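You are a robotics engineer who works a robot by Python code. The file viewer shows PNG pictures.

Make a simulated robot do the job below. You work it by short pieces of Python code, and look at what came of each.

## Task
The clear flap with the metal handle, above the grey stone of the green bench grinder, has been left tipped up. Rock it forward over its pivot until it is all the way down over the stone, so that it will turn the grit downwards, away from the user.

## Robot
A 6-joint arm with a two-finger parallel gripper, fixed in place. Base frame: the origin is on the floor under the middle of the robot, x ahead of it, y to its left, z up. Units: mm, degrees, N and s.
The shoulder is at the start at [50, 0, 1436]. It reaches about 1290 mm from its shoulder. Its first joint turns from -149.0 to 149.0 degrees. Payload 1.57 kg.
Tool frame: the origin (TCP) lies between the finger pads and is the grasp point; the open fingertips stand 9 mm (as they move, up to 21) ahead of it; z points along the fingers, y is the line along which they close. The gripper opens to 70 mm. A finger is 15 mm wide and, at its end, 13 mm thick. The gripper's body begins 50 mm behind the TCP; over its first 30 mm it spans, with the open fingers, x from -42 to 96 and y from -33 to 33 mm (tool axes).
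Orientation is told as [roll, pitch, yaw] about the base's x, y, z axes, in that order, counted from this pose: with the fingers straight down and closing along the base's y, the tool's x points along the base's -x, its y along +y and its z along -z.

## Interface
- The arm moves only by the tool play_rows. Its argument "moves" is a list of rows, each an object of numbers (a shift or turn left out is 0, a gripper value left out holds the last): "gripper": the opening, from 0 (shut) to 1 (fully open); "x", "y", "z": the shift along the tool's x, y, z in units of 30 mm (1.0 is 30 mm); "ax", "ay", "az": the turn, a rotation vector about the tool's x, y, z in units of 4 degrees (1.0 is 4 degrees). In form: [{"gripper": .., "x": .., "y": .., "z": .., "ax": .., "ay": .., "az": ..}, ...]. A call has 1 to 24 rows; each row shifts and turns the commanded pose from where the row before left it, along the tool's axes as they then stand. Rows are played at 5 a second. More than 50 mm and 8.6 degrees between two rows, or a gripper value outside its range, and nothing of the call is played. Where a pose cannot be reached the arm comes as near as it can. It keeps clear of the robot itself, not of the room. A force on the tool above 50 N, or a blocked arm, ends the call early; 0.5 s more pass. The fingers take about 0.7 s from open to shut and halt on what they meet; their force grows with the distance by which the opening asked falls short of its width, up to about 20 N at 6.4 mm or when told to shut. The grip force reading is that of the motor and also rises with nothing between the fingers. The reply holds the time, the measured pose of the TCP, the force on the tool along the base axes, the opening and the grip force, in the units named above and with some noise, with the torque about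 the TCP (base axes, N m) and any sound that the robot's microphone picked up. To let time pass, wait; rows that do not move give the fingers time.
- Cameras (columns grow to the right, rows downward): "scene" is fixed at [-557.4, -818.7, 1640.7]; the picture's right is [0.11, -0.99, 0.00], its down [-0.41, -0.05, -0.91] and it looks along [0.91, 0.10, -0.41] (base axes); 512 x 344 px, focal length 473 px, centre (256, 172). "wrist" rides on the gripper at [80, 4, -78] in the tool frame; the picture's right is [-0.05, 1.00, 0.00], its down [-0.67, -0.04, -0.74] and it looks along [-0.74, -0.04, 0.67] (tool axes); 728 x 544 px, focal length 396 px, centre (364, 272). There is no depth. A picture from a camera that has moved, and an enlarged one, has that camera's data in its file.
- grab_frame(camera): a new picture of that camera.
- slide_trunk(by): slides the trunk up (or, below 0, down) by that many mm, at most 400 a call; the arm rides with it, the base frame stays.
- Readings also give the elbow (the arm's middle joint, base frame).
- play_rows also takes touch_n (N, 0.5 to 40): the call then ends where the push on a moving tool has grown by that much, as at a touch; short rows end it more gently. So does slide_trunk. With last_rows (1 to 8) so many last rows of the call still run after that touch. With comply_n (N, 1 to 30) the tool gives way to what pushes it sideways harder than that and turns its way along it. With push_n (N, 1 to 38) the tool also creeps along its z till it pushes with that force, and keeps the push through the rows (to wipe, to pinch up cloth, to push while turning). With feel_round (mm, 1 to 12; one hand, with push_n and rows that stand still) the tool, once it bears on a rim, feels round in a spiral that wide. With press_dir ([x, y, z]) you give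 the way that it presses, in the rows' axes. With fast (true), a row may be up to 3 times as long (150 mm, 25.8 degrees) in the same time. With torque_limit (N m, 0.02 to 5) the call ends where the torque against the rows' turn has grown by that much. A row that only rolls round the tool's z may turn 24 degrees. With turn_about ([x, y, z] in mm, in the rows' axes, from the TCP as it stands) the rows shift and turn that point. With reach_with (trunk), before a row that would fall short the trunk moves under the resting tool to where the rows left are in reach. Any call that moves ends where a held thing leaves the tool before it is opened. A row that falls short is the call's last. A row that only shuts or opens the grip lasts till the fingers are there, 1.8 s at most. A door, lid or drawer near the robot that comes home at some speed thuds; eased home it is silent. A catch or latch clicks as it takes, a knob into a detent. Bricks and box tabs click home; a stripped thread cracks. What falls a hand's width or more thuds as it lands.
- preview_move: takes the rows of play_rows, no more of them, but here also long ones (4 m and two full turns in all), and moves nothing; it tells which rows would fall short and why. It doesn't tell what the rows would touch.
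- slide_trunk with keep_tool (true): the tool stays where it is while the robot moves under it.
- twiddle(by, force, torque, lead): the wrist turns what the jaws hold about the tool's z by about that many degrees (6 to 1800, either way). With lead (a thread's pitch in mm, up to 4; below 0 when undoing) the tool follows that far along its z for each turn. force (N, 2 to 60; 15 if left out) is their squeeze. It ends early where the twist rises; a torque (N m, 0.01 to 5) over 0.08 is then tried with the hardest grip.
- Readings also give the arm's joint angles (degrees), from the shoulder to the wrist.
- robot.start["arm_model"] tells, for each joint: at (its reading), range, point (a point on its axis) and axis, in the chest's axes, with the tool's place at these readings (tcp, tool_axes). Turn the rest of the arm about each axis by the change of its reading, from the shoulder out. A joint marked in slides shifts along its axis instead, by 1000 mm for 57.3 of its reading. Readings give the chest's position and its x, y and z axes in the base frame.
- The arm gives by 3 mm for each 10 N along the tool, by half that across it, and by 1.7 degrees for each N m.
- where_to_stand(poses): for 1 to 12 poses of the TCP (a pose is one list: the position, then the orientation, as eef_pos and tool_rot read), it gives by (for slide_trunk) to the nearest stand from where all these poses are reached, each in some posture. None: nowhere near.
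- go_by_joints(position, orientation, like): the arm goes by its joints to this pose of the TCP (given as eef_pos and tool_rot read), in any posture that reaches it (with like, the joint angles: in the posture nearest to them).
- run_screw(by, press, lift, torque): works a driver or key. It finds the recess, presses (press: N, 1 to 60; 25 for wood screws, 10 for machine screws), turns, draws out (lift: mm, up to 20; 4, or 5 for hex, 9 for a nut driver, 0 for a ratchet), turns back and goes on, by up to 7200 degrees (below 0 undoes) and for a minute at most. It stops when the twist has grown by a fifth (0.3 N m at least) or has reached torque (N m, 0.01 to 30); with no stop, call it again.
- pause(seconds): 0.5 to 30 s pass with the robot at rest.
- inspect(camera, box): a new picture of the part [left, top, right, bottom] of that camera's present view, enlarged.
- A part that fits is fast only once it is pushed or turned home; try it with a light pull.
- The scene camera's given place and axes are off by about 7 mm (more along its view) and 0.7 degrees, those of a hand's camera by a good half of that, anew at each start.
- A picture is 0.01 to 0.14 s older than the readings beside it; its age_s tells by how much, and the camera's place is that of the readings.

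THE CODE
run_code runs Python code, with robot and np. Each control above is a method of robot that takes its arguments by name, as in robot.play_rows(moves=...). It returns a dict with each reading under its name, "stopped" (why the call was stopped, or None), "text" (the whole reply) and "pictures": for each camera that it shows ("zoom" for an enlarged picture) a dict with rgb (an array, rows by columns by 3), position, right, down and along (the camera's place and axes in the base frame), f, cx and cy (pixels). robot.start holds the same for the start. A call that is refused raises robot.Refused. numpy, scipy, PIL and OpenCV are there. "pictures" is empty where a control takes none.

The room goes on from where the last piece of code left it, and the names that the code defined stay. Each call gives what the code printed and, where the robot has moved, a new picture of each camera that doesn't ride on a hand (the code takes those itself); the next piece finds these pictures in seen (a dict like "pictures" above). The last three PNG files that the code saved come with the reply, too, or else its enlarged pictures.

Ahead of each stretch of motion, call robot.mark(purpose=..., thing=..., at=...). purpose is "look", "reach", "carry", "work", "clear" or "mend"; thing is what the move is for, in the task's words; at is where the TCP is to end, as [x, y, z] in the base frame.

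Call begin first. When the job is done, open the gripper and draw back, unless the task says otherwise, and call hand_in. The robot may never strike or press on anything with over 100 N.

Request:
begin()

```text
The code runs in /workdir/runs/start0.
time: 0.0
eef_pos: [537.5, -243.7, 1250.5]
tool_rot: [-0.1, 0.0, 0.0]
wrist_force: [0.2, 0.0, 0.4]
ft_torque: [0.0, 0.04, 0.01]
width: 69.6
gripper_force: 0.0
joint angles: [26.6, 0.0, 1.9, 1.9, 0.0, -90.0, -26.6]
elbow: [447.6, -199.7, 1432.8]
trunk travel left (down, up): [-931.0, 39.0]
chest position: [0.4, 0.9, 1435.0]
chest axes: [[1.0, 0.0, 0.0001], [0.0, 1.0, 0.0], [-0.0001, 0.0, 1.0]]
at 0 s; pictures: scene
```

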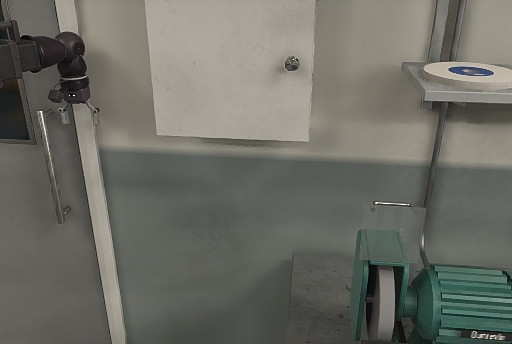

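```python
from PIL import Image
print(robot.start.keys())
print(robot.start['arm_model'])
r=robot.inspect(camera='scene',box=[330,180,460,344])
z=r['pictures']['zoom']; print({k:v for k,v in z.items() if k!='rgb'}); Image.fromarray(z['rgb']).save('a.png')
r=robot.grab_frame(camera='wrist')
w=r['pictures']['wrist']; print({k:v for k,v in w.items() if k!='rgb'}); Image.fromarray(w['rgb']).save('b.png')
r=robot.grab_frame(camera='scene')
s=r['pictures']['scene']; print({k:v for k,v in s.items() if k!='rgb'}); Image.fromarray(s['rgb']).resize((1536,1032),Image.LANCZOS).save('c.png')
```

```text
dict_keys(['stopped', 'text', 'time', 'eef_pos', 'tool_rot', 'wrist_force', 'ft_torque', 'width', 'gripper_force', 'joint angles', 'elbow', 'trunk travel left (down, up)', 'chest position', 'chest axes', 'pictures', 'arm_model'])
{'at': [26.59, 0.01, 1.87, 1.87, 0.0, -90.0, -26.59], 'range': [[-147.0, 147.0], [0.0, 0.0], [0.0, 18.0], [0.0, 18.0], [-164.0, 164.0], [-115.0, 115.0], [-172.0, 172.0]], 'point': [[50.1, 0.0, -109.9], [50.1, 0.0, 0.1], [401.2, -175.7, 0.1], [448.2, -199.3, 0.1], [448.2, -199.3, 0.1], [537.6, -244.0, 0.1], [537.6, -244.0, -64.9]], 'axis': [[-0.0001, 0.0, -1.0], [0.0, 0.0, 0.0], [0.8942, -0.4477, -0.0001], [0.8942, -0.4477, -0.0001], [0.8942, -0.4477, -0.0001], [-0.4477, -0.8942, 0.0001], [-0.0002, -0.0001, -1.0]], 'slides': [False, False, True, True, False, False, False], 'tcp': [537.6, -244.1, -186.0], 'tool_axes': [[-1.0, 0.0, 0.0002], [0.0, 1.0, -0.0001], [-0.0002, -0.0001, -1.0]]}
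{'position': array([-557.4, -818.7, 1640.7]), 'right': array([ 0.1141, -0.9935,  0.    ]), 'down': array([-0.4067, -0.0467, -0.9124]), 'along': array([ 0.9064,  0.1041, -0.4093]), 'f': 991.2, 'cx': -25.0, 'cy': -16.8, 'age_s': 0.032}
{'position': array([ 459.1, -240. , 1327.4]), 'right': array([5.380e-02, 9.986e-01, 6.000e-04]), 'down': array([ 0.6667, -0.0364,  0.7444]), 'along': array([ 0.7434, -0.0397, -0.6676]), 'f': 395.9, 'cx': 364.0, 'cy': 272.0, 'age_s': 0.05}
{'position': array([-557.4, -818.7, 1640.7]), 'right': array([ 0.1141, -0.9935,  0.    ]), 'down': array([-0.4067, -0.0467, -0.9124]), 'along': array([ 0.9064,  0.1041, -0.4093]), 'f': 472.6, 'cx': 256.0, 'cy': 172.0, 'age_s': 0.032}
at 0 s; pictures: a.png, b.png, c.png
```

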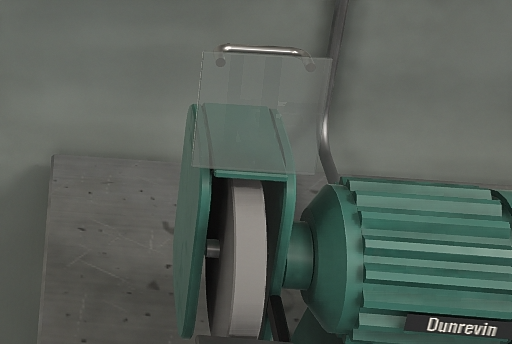

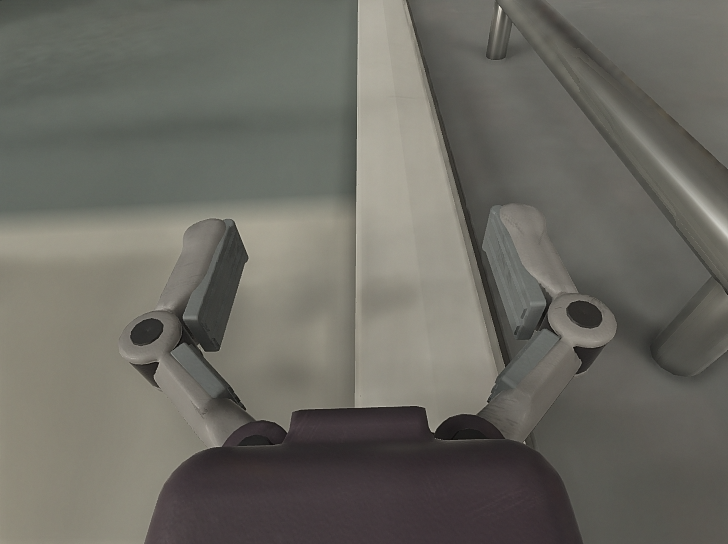

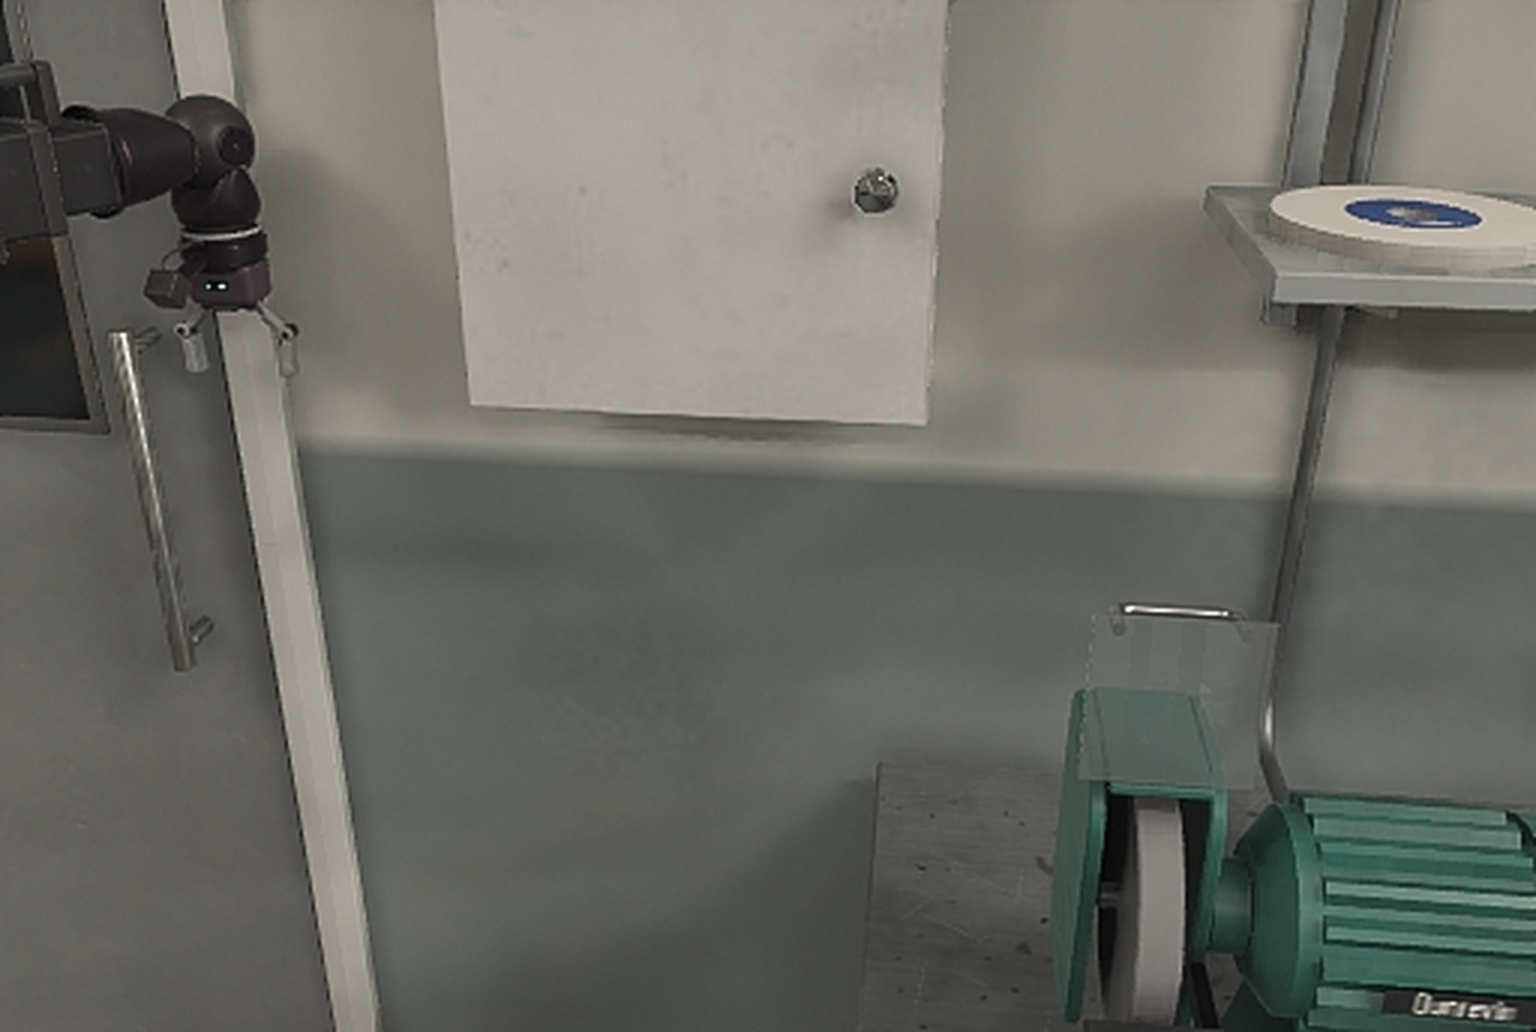

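```python
def ray(p,u,v):
    d=p['along']+p['right']*(u-p['cx'])/p['f']+p['down']*(v-p['cy'])/p['f']
    return np.array(p['position']),d/np.linalg.norm(d)
def proj(p,X):
    d=np.array(X)-p['position']; zz=d@p['along']
    return np.array([p['cx']+p['f']*(d@p['right'])/zz,p['cy']+p['f']*(d@p['down'])/zz])
def save(p,n,k=2):
    im=Image.fromarray(p['rgb']); im.resize((int(im.width*k),int(im.height*k)),Image.LANCZOS).save(n)
    print(n,{k:v for k,v in p.items() if k!='rgb'},p['rgb'].shape)
w0=w; s0=s
z1=robot.inspect(camera='scene',box=[345,192,445,272])['pictures']['zoom']; save(z1,'a.png',2.5)
z2=robot.inspect(camera='scene',box=[335,245,435,344])['pictures']['zoom']; save(z2,'b.png',2.5)
```

```text
a.png {'position': array([-557.4, -818.7, 1640.7]), 'right': array([ 0.1141, -0.9935,  0.    ]), 'down': array([-0.4067, -0.0467, -0.9124]), 'along': array([ 0.9064,  0.1041, -0.4093]), 'f': 2032.0, 'cx': -341.7, 'cy': -86.0, 'age_s': 0.032} (344, 512, 3)
b.png {'position': array([-557.4, -818.7, 1640.7]), 'right': array([ 0.1141, -0.9935,  0.    ]), 'down': array([-0.4067, -0.0467, -0.9124]), 'along': array([ 0.9064,  0.1041, -0.4093]), 'f': 1642.0, 'cx': -192.2, 'cy': -253.7, 'age_s': 0.032} (344, 512, 3)
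at 0 s; pictures: a.png, b.png
```

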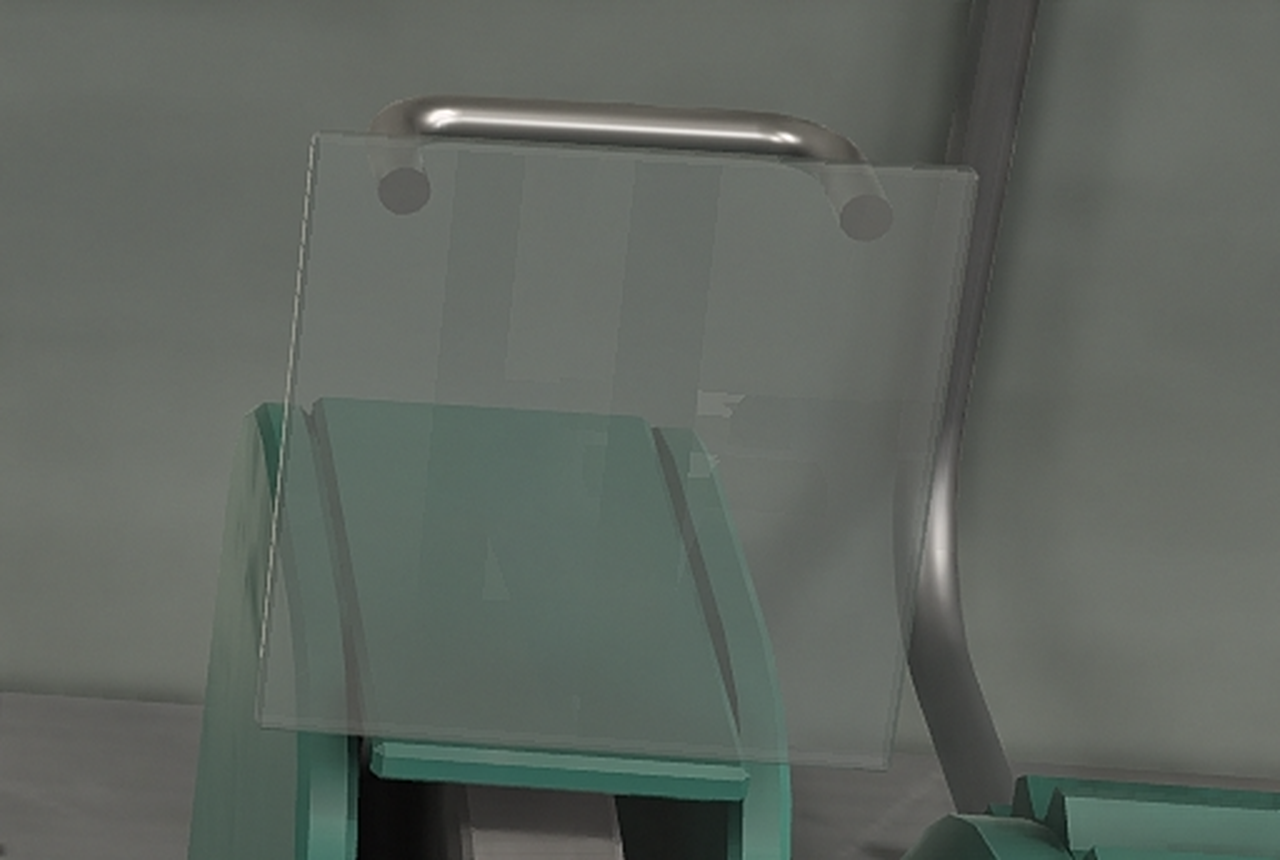

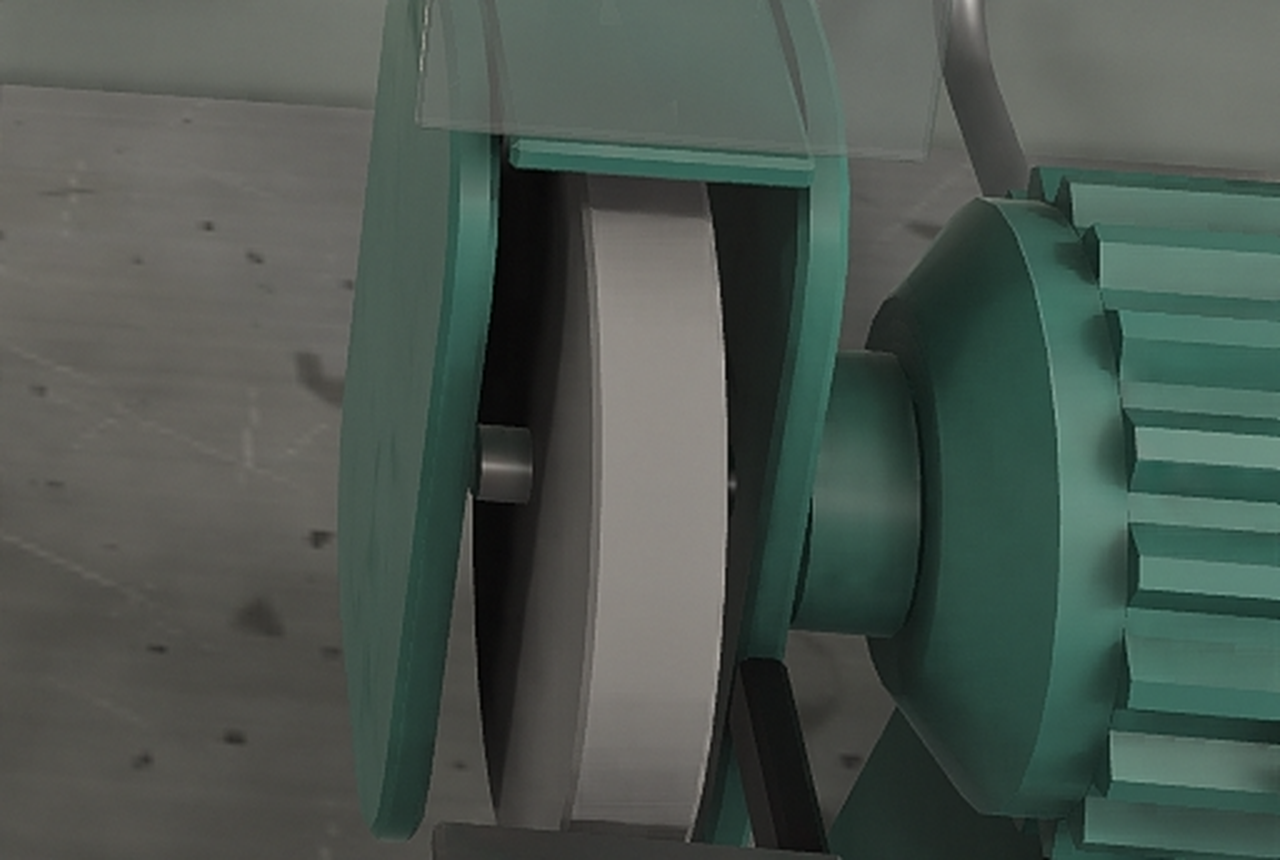

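```python
def tri(obs):
    A=np.zeros((3,3));b=np.zeros(3)
    for p,u,v in obs:
        o,d=ray(p,u,v);M=np.eye(3)-np.outer(d,d);A+=M;b+=M@o
    X=np.linalg.solve(A,b)
    return X,[np.round(proj(p,X)-[u,v],1) for p,u,v in obs]
np.set_printoptions(precision=2,suppress=True)
print(tri([(s0,99.7,148),(w0,356,198)]))
print(tri([(s0,68.5,208),(w0,496,55)]))
print(tri([(s0,51,111),(w0,680,350)]))
def onplane(p,u,v,ax,val):
    o,d=ray(p,u,v);return o+d*(val-o[ax])/d[ax]
zb=tri([(s0,99.7,148),(w0,356,198)])[0][2]
for u,v in [(100,148),(200,153),(330,159),(500,167)]: print(onplane(s0,u,v,2,zb))
for x in [300,350,400,450,500]:
    print(x,onplane(z1,258/2.5,725/2.5,0,x),onplane(z1,888/2.5,770/2.5,0,x),onplane(z1,315/2.5,133/2.5,0,x),onplane(z1,977/2.5,172/2.5,0,x))
print(robot.preview_move(moves=[{'z':3}])['text'])
print(robot.preview_move(moves=[{'z':8}])['text'])
```

```text
(array([ 584.09, -254.62, 1170.88]), [array([-1.8,  1.2]), array([-7.9,  8.7])])
(array([ 586.07, -138.38,  981.37]), [array([ 0.3, -0.1]), array([ 1.2, -0.6])])
(array([ 534.13, -173.83, 1287.67]), [array([1.9, 1.2]), array([32.3, 11.6])])
[ 593.81 -256.4  1170.88]
[ 589.   -536.65 1170.88]
[ 586.5  -880.06 1170.88]
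[  582.45 -1298.74  1170.88]
300 [ 300.   -940.95 1061.71] [  300.   -1061.76  1060.76] [ 300.   -939.78 1193.61] [  300.   -1059.67  1192.79]
350 [ 350.   -948.08 1027.95] [  350.   -1075.93  1026.94] [ 350.   -946.84 1167.54] [  350.   -1073.73  1166.67]
400 [ 400.   -955.2   994.18] [  400.   -1090.11   993.12] [ 400.   -953.9  1141.47] [  400.   -1087.78  1140.55]
450 [ 450.   -962.33  960.42] [  450.   -1104.28   959.3 ] [ 450.   -960.96 1115.4 ] [  450.   -1101.83  1114.43]
500 [ 500.   -969.46  926.65] [  500.   -1118.46   925.48] [ 500.   -968.02 1089.33] [  500.   -1115.88  1088.31]
would fall short: row 1 (row 1: the arm can't take that pose from this posture; short by 89.0 mm and 0.0 degrees; no clear posture reaches the last pose from here; with reach_with the robot looks for a place from which the rows are in reach)
would fall short: row 1 (row 1: the arm can't take that pose from this posture; short by 239.0 mm and 0.0 degrees; no clear posture reaches the last pose from here; with reach_with the robot looks for a place from which the rows are in reach)
at 0 s; pictures: scene
```

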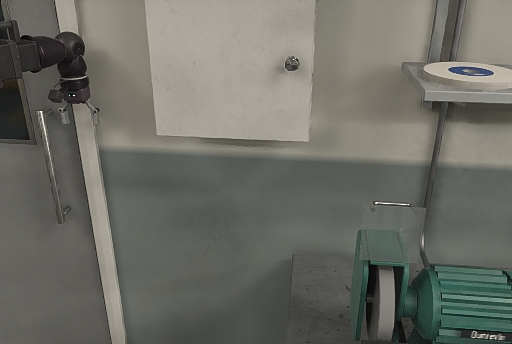

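```python
z3=robot.inspect(camera='scene',box=[130,0,350,170])['pictures']['zoom']; save(z3,'a.png',2.5)
z4=robot.inspect(camera='scene',box=[0,0,170,140])['pictures']['zoom']; save(z4,'b.png',2.5)
z5=robot.inspect(camera='scene',box=[370,20,512,140])['pictures']['zoom']; save(z5,'c.png',2.5)
print(robot.preview_move(moves=[{'z':0.5}])['text'])
print(robot.preview_move(moves=[{'z':-0.5}])['text'])
```

```text
a.png {'position': array([-557.4, -818.7, 1640.7]), 'right': array([ 0.11, -0.99,  0.  ]), 'down': array([-0.41, -0.05, -0.91]), 'along': array([ 0.91,  0.1 , -0.41]), 'f': 956.3, 'cx': 288.4, 'cy': 348.0, 'age_s': 0.032} (344, 512, 3)
b.png {'position': array([-557.4, -818.7, 1640.7]), 'right': array([ 0.11, -0.99,  0.  ]), 'down': array([-0.41, -0.05, -0.91]), 'along': array([ 0.91,  0.1 , -0.41]), 'f': 1161.2, 'cx': 629.0, 'cy': 422.6, 'age_s': 0.032} (344, 512, 3)
c.png {'position': array([-557.4, -818.7, 1640.7]), 'right': array([ 0.11, -0.99,  0.  ]), 'down': array([-0.41, -0.05, -0.91]), 'along': array([ 0.91,  0.1 , -0.41]), 'f': 1354.7, 'cx': -221.9, 'cy': 435.7, 'age_s': 0.032} (344, 512, 3)
would fall short: row 1 (row 1: the arm can't take that pose from this posture; short by 15.0 mm and 0.0 degrees; no clear posture reaches the last pose from here; with reach_with the robot looks for a place from which the rows are in reach)
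would fall short: row 1 (row 1: the arm can't take that pose from this posture; short by 15.0 mm and 0.0 degrees; no clear posture reaches the last pose from here; with reach_with the robot looks for a place from which the rows are in reach)
at 0 s; pictures: scene, a.png, b.png, c.png
```

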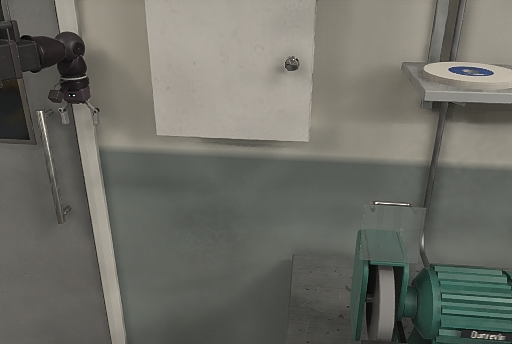

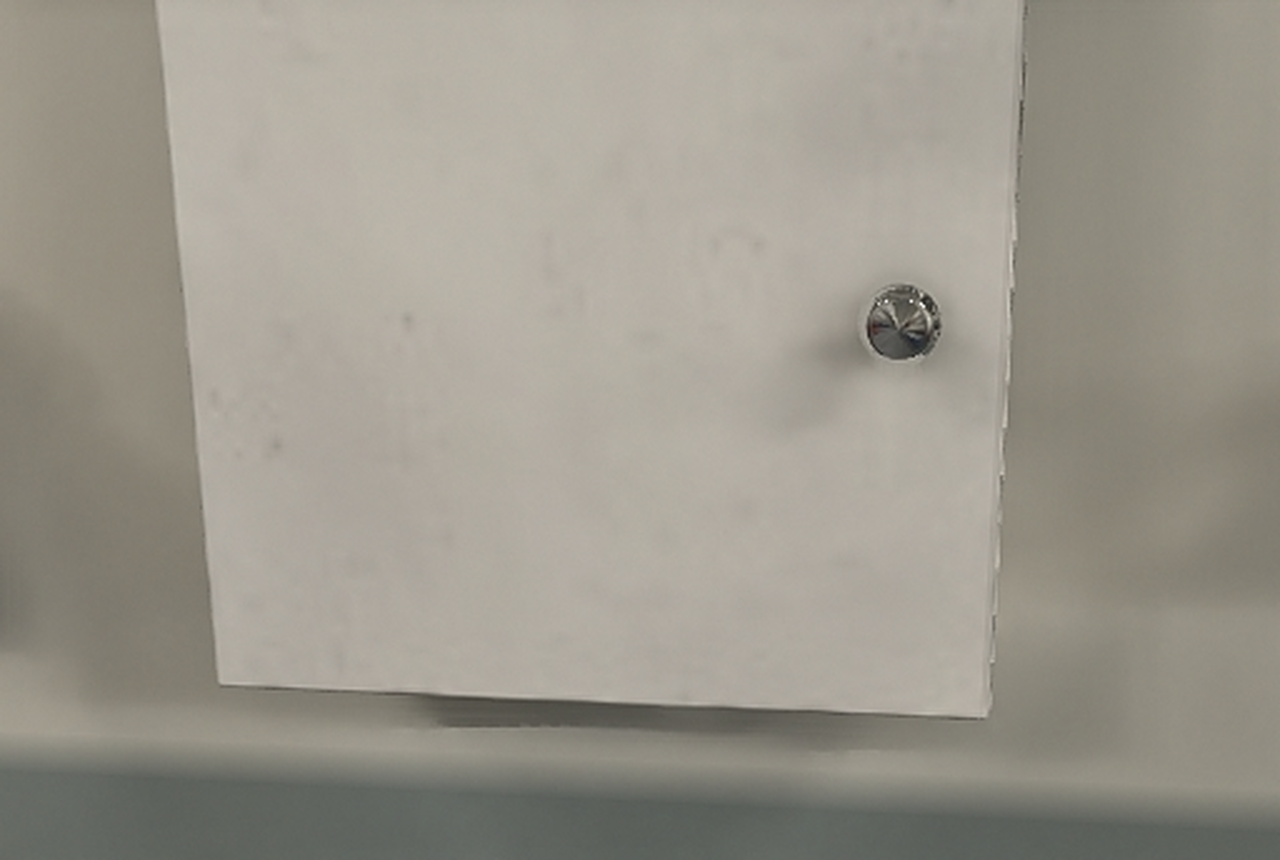

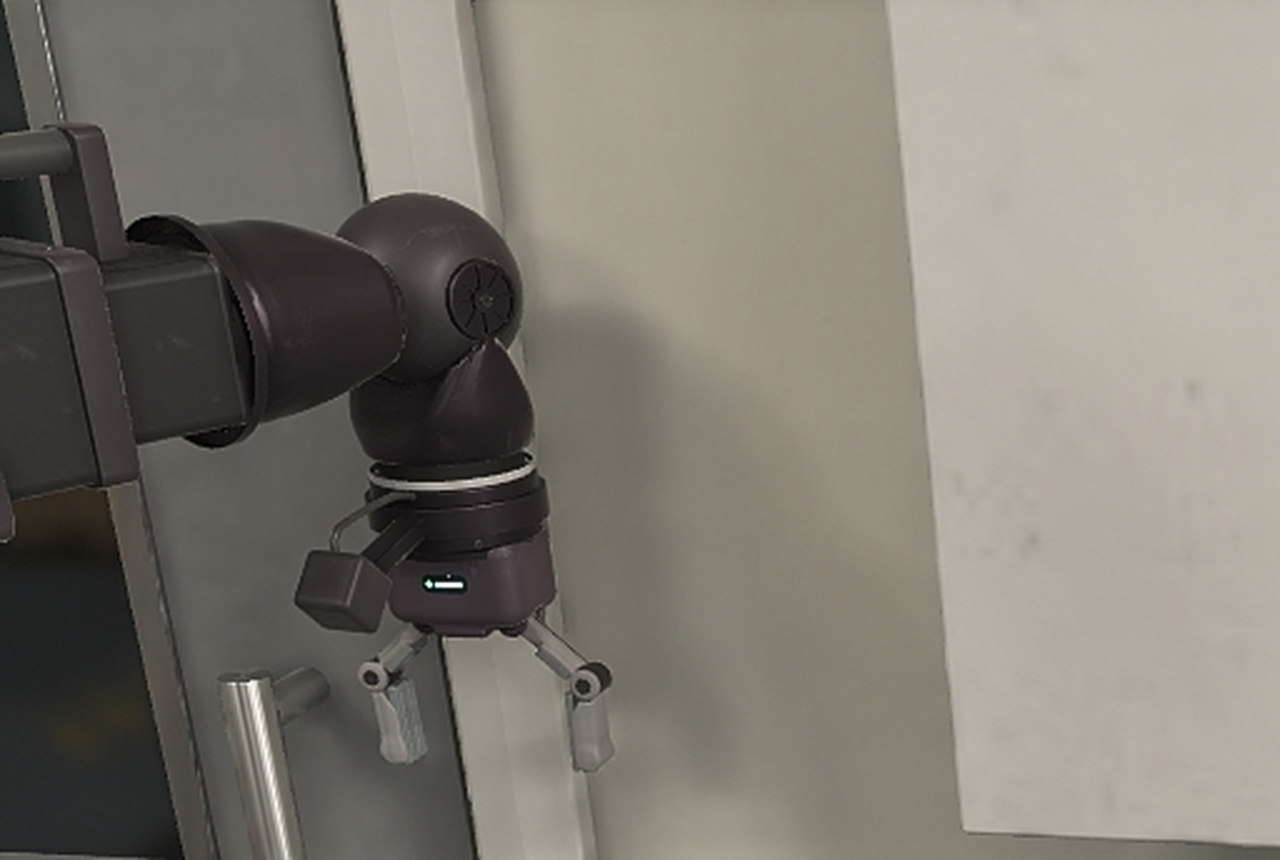

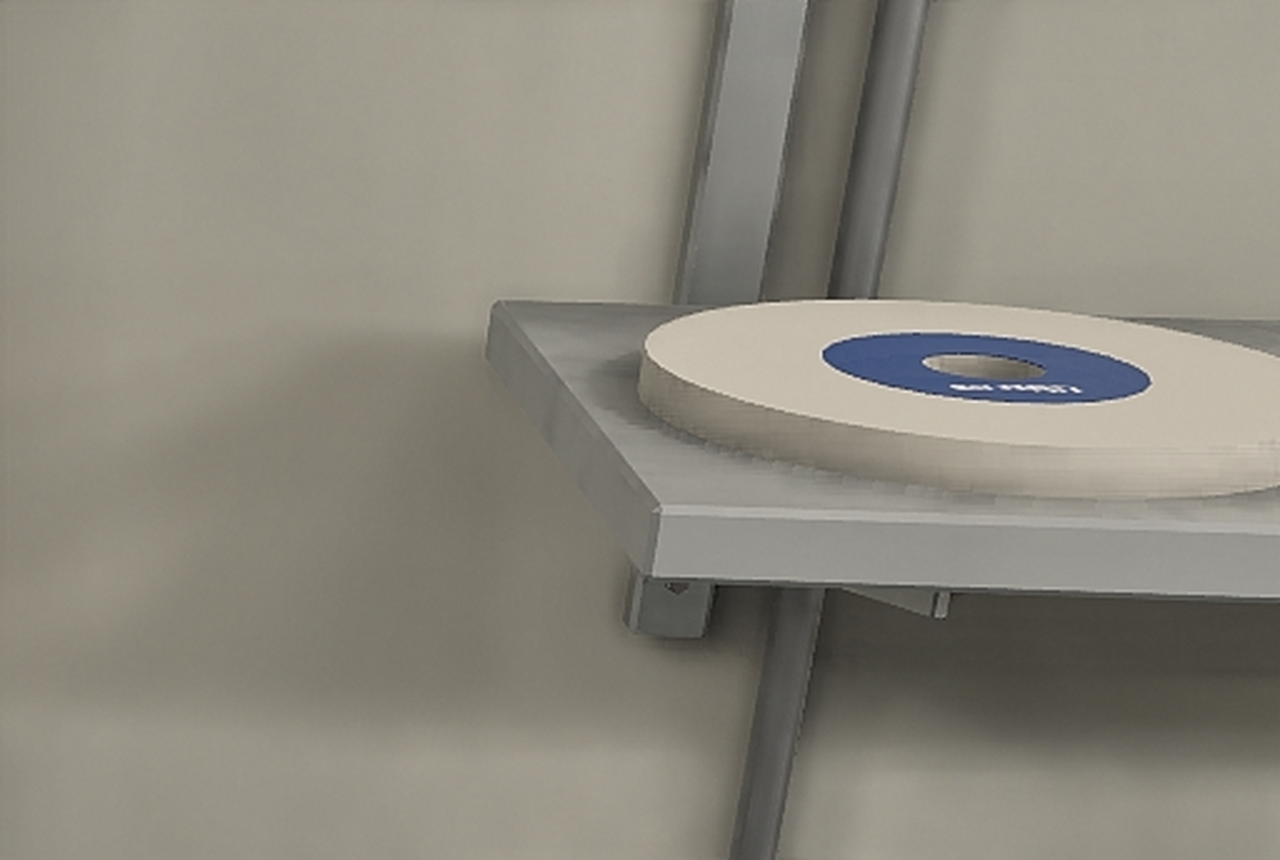

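```python
from scipy.spatial.transform import Rotation as Ro
D=np.diag([-1.,1,-1])
def Rx(a):return Ro.from_euler('x',a,degrees=True).as_matrix()
def Ry(a):return Ro.from_euler('y',a,degrees=True).as_matrix()
def Rz(a):return Ro.from_euler('z',a,degrees=True).as_matrix()
L=186.1
def fk(q,H):
    a,r,ro,pi,j7=q
    R=Rz(-a)@Rx(ro)@Ry(-(pi+90))@D@Rz(j7)
    W=np.array([50.3,0.5,H])+Rz(-a)@np.array([r,0,0])
    return W+L*R[:,2],R
def pose(r): return np.array(r['eef_pos']),Ro.from_euler('xyz',r['tool_rot'],degrees=True).as_matrix()@D
def rows_from(poses,grips=None):
    out=[]
    for i in range(1,len(poses)):
        p0,R0=poses[i-1];p1,R1=poses[i]
        d=R0.T@(p1-p0)/30; w=Ro.from_matrix(R0.T@R1).as_rotvec(degrees=True)/4
        row=dict(x=d[0],y=d[1],z=d[2],ax=w[0],ay=w[1],az=w[2])
        if grips is not None and grips[i-1] is not None: row['gripper']=grips[i-1]
        out.append({k:float(v) for k,v in row.items()})
    return out
def stat(rows): return max(30*np.linalg.norm([r['x'],r['y'],r['z']]) for r in rows),max(4*np.linalg.norm([r['ax'],r['ay'],r['az']]) for r in rows)
from scipy.interpolate import PchipInterpolator
H=1436.5
q0=np.array([26.6,545.1,0,-90,-26.6])
K=np.array([q0,[40,500,0,-90,-24],[56,500,-3,-86,-14],[68,570,-12,-73,-3],[74,680,-22,-62,3]])
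f=PchipInterpolator([0,.24,.5,.76,1],K)
N=20
t=np.linspace(0,1,N+1); s=0.35*t+0.65*(3*t**2-2*t**3)
P=[fk(f(u),H) for u in s]
print(np.array([p for p,_ in P]))
rows=rows_from(P,[None]*8+[0.5]*12); print(stat(rows))
pv=robot.preview_move(moves=rows)['text'];print(pv)
```

```text
[[ 537.7  -243.57 1250.4 ]
 [ 527.09 -250.72 1250.4 ]
 [ 512.19 -260.37 1250.4 ]
 [ 493.77 -272.13 1250.4 ]
 [ 473.04 -285.97 1250.4 ]
 [ 451.65 -302.47 1250.4 ]
 [ 431.54 -323.02 1250.4 ]
 [ 409.96 -348.45 1250.41]
 [ 384.56 -376.65 1250.47]
 [ 356.76 -404.81 1250.68]
 [ 329.1  -430.21 1251.11]
 [ 305.55 -461.5  1252.14]
 [ 285.57 -503.67 1254.42]
 [ 267.4  -548.62 1257.95]
 [ 251.26 -589.   1262.05]
 [ 237.49 -624.13 1266.18]
 [ 225.76 -658.03 1270.46]
 [ 216.43 -689.2  1274.65]
 [ 209.63 -716.32 1278.49]
 [ 205.18 -738.27 1281.73]
 [ 202.65 -754.11 1284.15]]
(np.float64(48.60359943623385), np.float64(7.1906476367479915))
every row is in reach
at 0 s; pictures: scene
```

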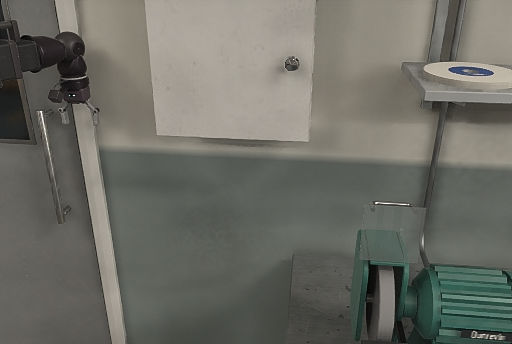

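```python
robot.mark(purpose='reach',thing='metal handle of the clear flap',at=[float(v) for v in P[-1][0]])
r=robot.play_rows(moves=rows); print(r['text']); cur=P[-1]; qcur=K[-1]
w1=robot.grab_frame(camera='wrist')['pictures']['wrist']; save(w1,'a.png',2)
```

```text
time: 4.7
eef_pos: [201.9, -754.9, 1283.9]
tool_rot: [-23.2, -26.8, -65.8]
wrist_force: [-0.6, 1.0, 0.6]
ft_torque: [-0.04, -0.02, -0.02]
width: 34.7
gripper_force: 0.1
joint angles: [74.0, 0.0, 5.7, 5.7, -22.0, -62.2, 2.9]
elbow: [208.0, -558.3, 1438.2]
joints allow a turn about the tool's z of: [170.0, -170.0]
trunk travel left (down, up): [-931.0, 39.0]
chest position: [-0.5, 0.7, 1436.0]
chest axes: [[1.0, 0.0, 0.0002], [0.0, 1.0, 0.0], [-0.0002, 0.0, 1.0]]
a.png {'position': array([ 192.9, -647.1, 1310.3]), 'right': array([ 0.93,  0.17, -0.33]), 'down': array([ 0.35, -0.15,  0.92]), 'along': array([ 0.11, -0.97, -0.2 ]), 'f': 395.9, 'cx': 364.0, 'cy': 272.0, 'age_s': 0.034} (544, 728, 3)
at 5 s; pictures: scene, a.png
```

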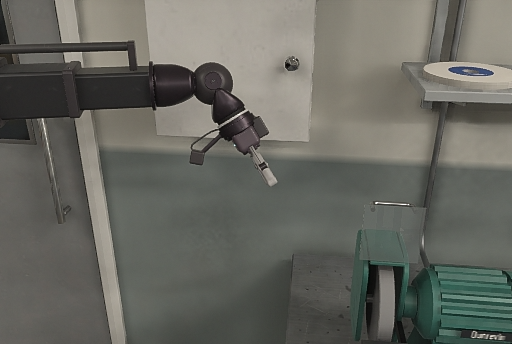

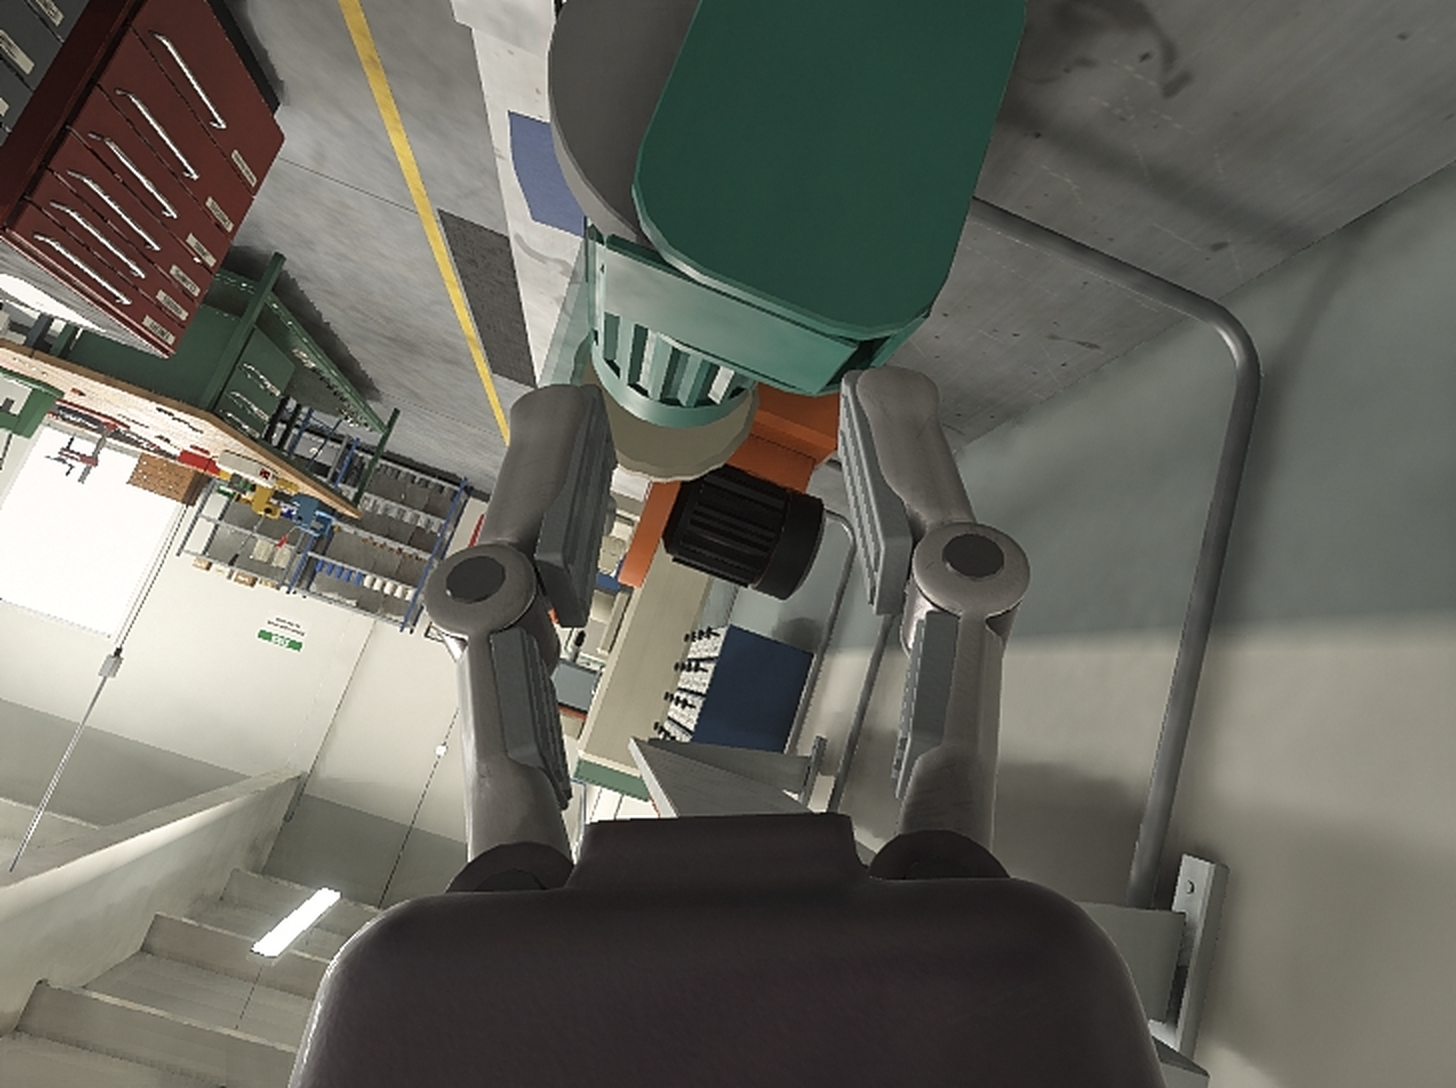

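```python
wz1=robot.inspect(camera='wrist',box=[230,90,370,210])['pictures']['zoom']; save(wz1,'a.png',2)
wz2=robot.inspect(camera='wrist',box=[250,40,490,220])['pictures']['zoom']; save(wz2,'b.png',2)
sz=robot.inspect(camera='scene',box=[225,125,310,195])['pictures']['zoom']; save(sz,'c.png',2)
print(proj(sz,r['eef_pos'])*2)
```

```text
a.png {'position': array([ 192.9, -647.1, 1310.3]), 'right': array([ 0.93,  0.17, -0.33]), 'down': array([ 0.35, -0.15,  0.92]), 'along': array([ 0.11, -0.97, -0.2 ]), 'f': 1794.8, 'cx': 654.1, 'cy': 825.1, 'age_s': 0.034} (544, 728, 3)
b.png {'position': array([ 192.9, -647.1, 1310.3]), 'right': array([ 0.93,  0.17, -0.33]), 'down': array([ 0.35, -0.15,  0.92]), 'along': array([ 0.11, -0.97, -0.2 ]), 'f': 1196.5, 'cx': 345.9, 'cy': 701.2, 'age_s': 0.034} (544, 728, 3)
c.png {'position': array([-557.4, -818.7, 1640.7]), 'right': array([ 0.11, -0.99,  0.  ]), 'down': array([-0.41, -0.05, -0.91]), 'along': array([ 0.91,  0.1 , -0.41]), 'f': 2322.3, 'cx': 199.5, 'cy': 231.0, 'age_s': 0.05} (344, 512, 3)
[527.42 537.99]
at 5 s; pictures: a.png, b.png, c.png
```

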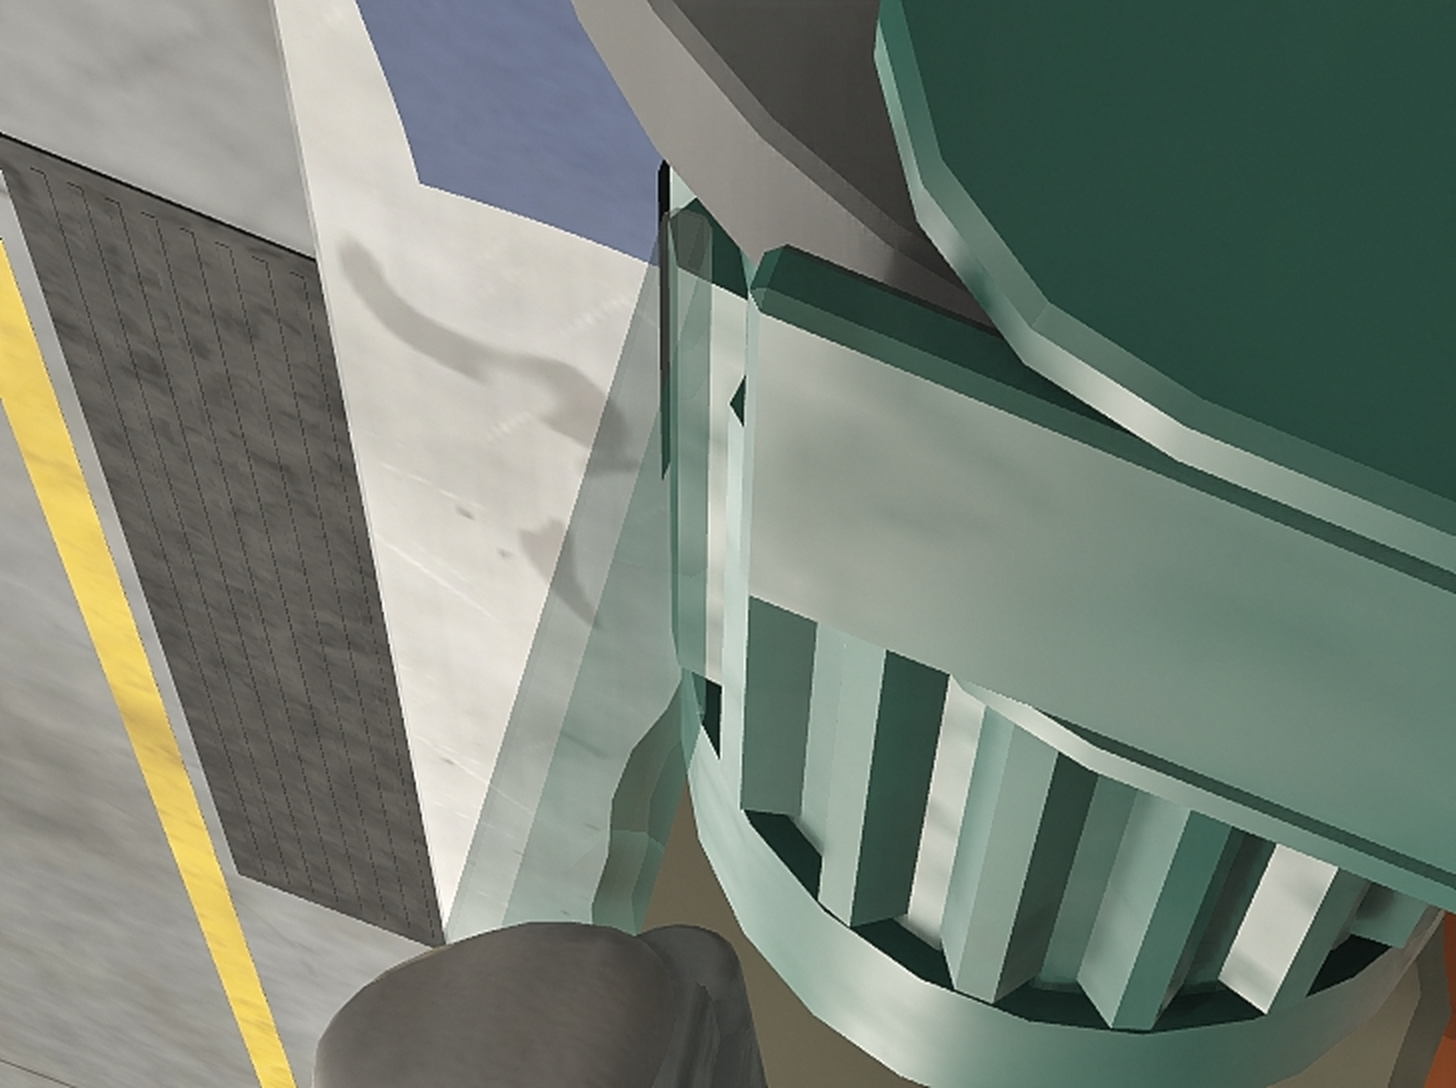

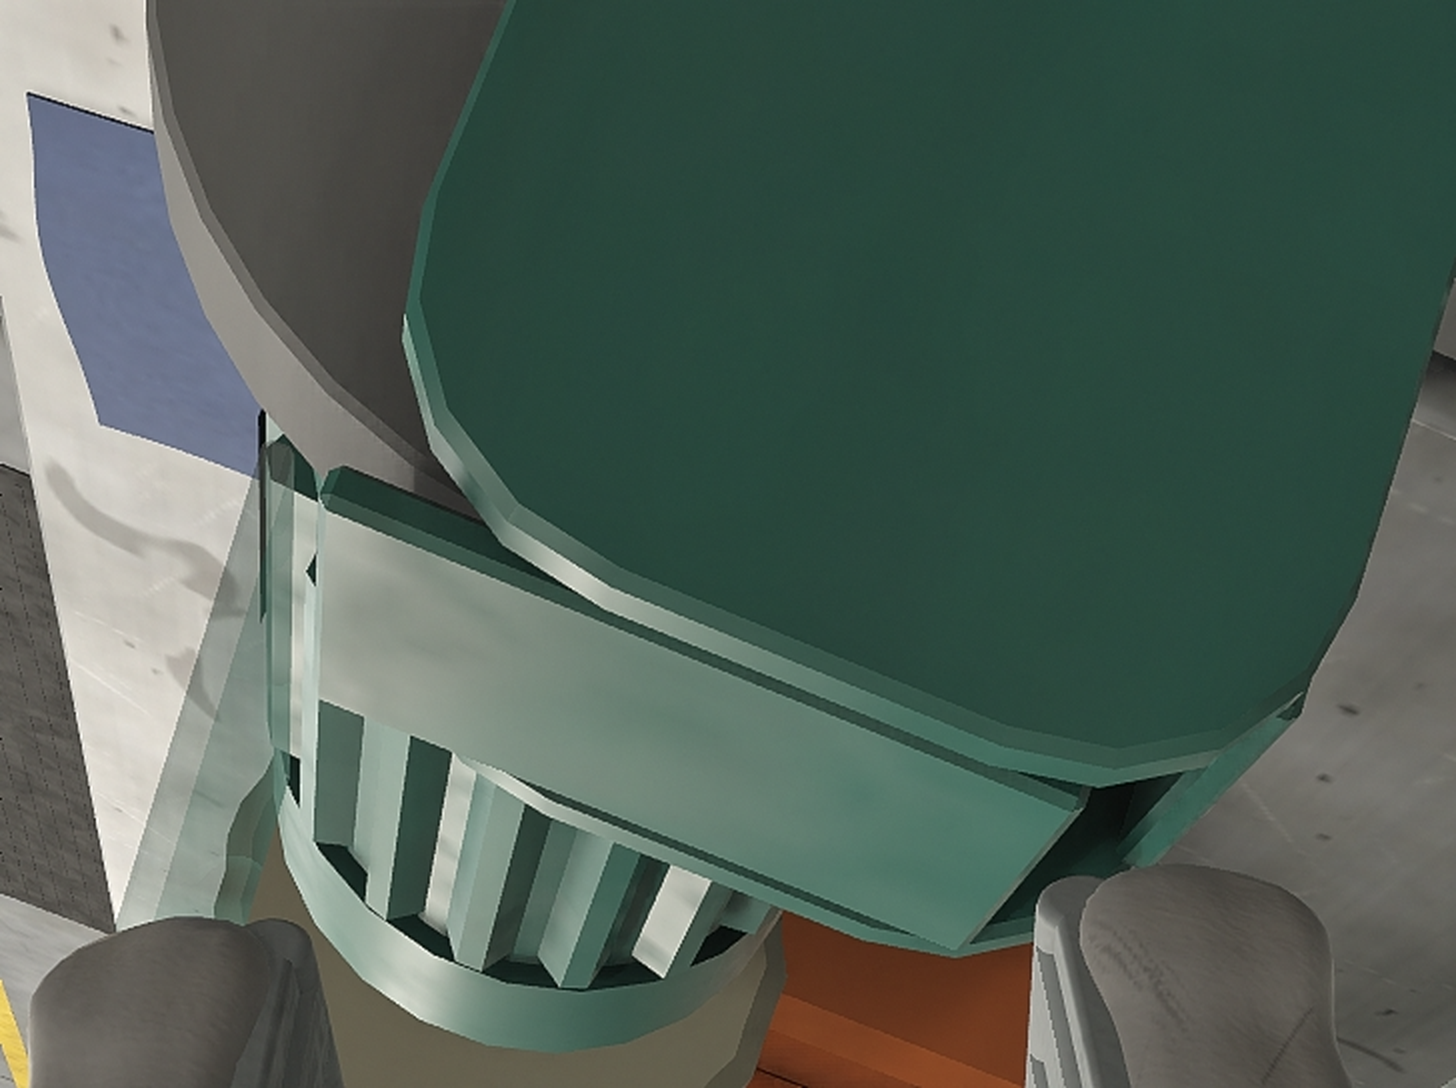

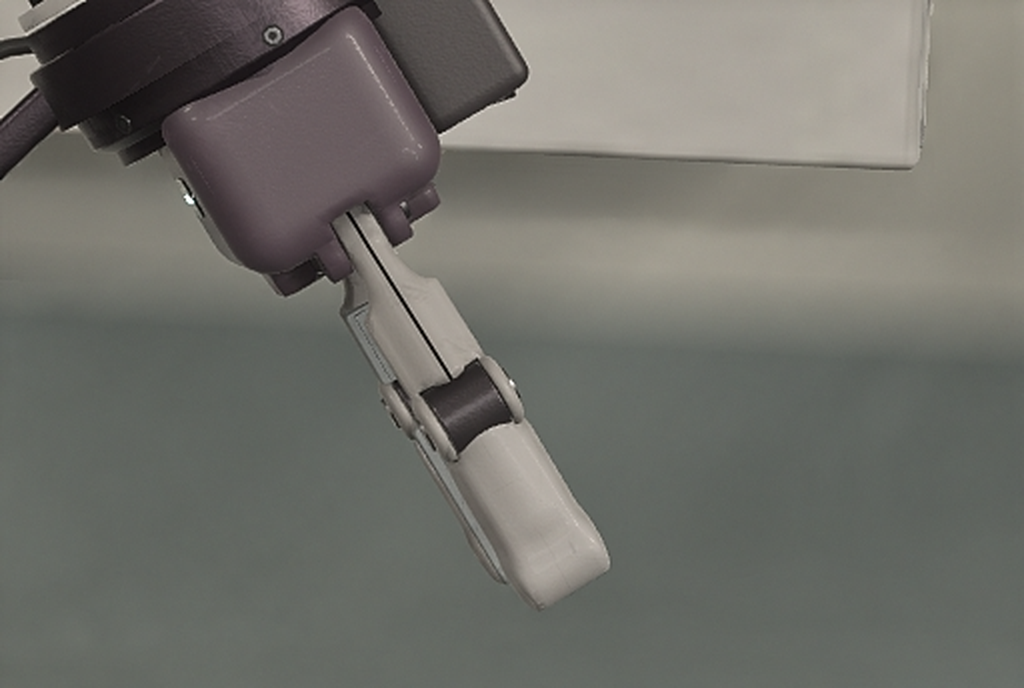

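```python
print('flap BL',tri([(z1,258/2.5,725/2.5),(wz1,668/2,208/2)]))
print('flap BR',tri([(z1,888/2.5,770/2.5),(wz1,675/2,700/2)]))
print('roof FL',tri([(z1,382/2.5,743/2.5),(wz1,761/2,311/2)]))
print('roof FR',tri([(z1,742/2.5,767/2.5),(wz1,750/2,595/2)]))
print('roof BL',tri([(z1,322/2.5,398/2.5),(wz2,1075/2,810/2)]))
print('roof BR',tri([(z1,645/2.5,418/2.5),(wz2,960/2,948/2)]))
# flap side edge in y-plane
BL=tri([(z1,258/2.5,725/2.5),(wz1,668/2,208/2)])[0]
for u,v in [(663,215),(443,925),(712,222),(503,925)]: print(onplane(wz1,u/2,v/2,1,BL[1]))
x=BL[0]
for n,u,v,dx in [('TL',315,135,0),('TR',977,175,0),('BR',888,770,0),('footL',404,190,4),('footR',866,217,4),('e',378,190,4),('e',430,190,4)]: print(n,onplane(z1,u/2.5,v/2.5,0,x+dx))
zf=onplane(z1,635/2.5,203.5/2.5,0,x+4)[2]
print('bar',onplane(z1,612/2.5,128/2.5,2,zf))
```

```text
flap BL (array([ 137.88, -916.49, 1167.97]), [array([-4.1,  6.5]), array([ 2.7, 21. ])])
flap BR (array([  137.77, -1014.91,  1166.93]), [array([-3.4,  7.3]), array([ 1.8, 15.7])])
roof FL (array([ 143.86, -937.31, 1162.1 ]), [array([-3.7,  6.3]), array([ 2.2, 18.6])])
roof FR (array([ 143.81, -994.03, 1161.77]), [array([-3.4,  6.9]), array([ 1.8, 16.1])])
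roof BL (array([ 248.75, -937.46, 1162.17]), [array([-3.8,  8.8]), array([ 0.6, 17. ])])
roof BR (array([ 249.24, -994.53, 1161.37]), [array([-3.5,  9.4]), array([ 0.8, 14.8])])
[ 136.07 -916.49 1165.55]
[ 141.8  -916.49 1226.83]
[ 139.77 -916.49 1164.48]
[ 145.91 -916.49 1225.1 ]
TL [ 137.88 -916.91 1277.81]
TR [  137.88 -1014.18  1276.98]
BR [  137.88 -1015.8   1170.42]
footL [ 141.88 -931.62 1267.1 ]
footR [  141.88 -1000.19  1266.74]
e [ 141.88 -927.75 1266.85]
e [ 141.88 -935.49 1267.34]
bar [ 166.4  -966.19 1266.92]
at 5 s; pictures: none, as the robot has not moved
```

```python
print(onplane(z2,590/2.5,400/2.5,0,125),onplane(z2,727/2.5,400/2.5,0,125))
pts=np.array([onplane(wz2,u/2,v/2,1,-954) for u,v in [(157,10),(160,100),(203,205),(265,300),(342,385),(425,445)]]);print(pts)
A=np.c_[2*pts[:,0],2*pts[:,2],np.ones(len(pts))];c=np.linalg.lstsq(A,pts[:,0]**2+pts[:,2]**2,rcond=None)[0]
Rw=np.sqrt(c[2]+c[0]**2+c[1]**2);print(c[:2],Rw)
d=c[:2]-[138,1166];print('tangent below horiz',np.degrees(np.arctan2(-d[1],-d[0])-np.arcsin((Rw+2)/np.linalg.norm(d))))
def onpl(p,u,v,P0,n):
    o,dd=ray(p,u,v);return o+dd*((P0-o)@n)/(dd@n)
n=np.array([np.cos(np.radians(5.5)),0,-np.sin(np.radians(5.5))]);e=np.array([-n[2],0,n[0]]);h0=np.array([138,-966,1166.])
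F=onpl(z1,635/2.5,203.5/2.5,h0+2*n,n);print(F,onpl(z1,646/2.5,153/2.5,h0,n))
print(onpl(z1,612/2.5,128/2.5,F,e))
```

```text
[ 125.   -955.19 1117.51] [ 125.   -981.59 1119.89]
[[  92.09 -954.   1090.89]
 [  97.41 -954.   1103.47]
 [ 108.31 -954.   1115.62]
 [ 120.92 -954.   1125.18]
 [ 134.81 -954.   1132.46]
 [ 148.17 -954.   1135.94]]
[ 159.37 1063.75] 72.90384006995701
tangent below horiz 55.99368349069478
[ 149.34 -967.64 1262.93] [ 148.24 -968.01 1272.32]
[ 179.81 -968.92 1259.99]
at 5 s; pictures: none, as the robot has not moved
```

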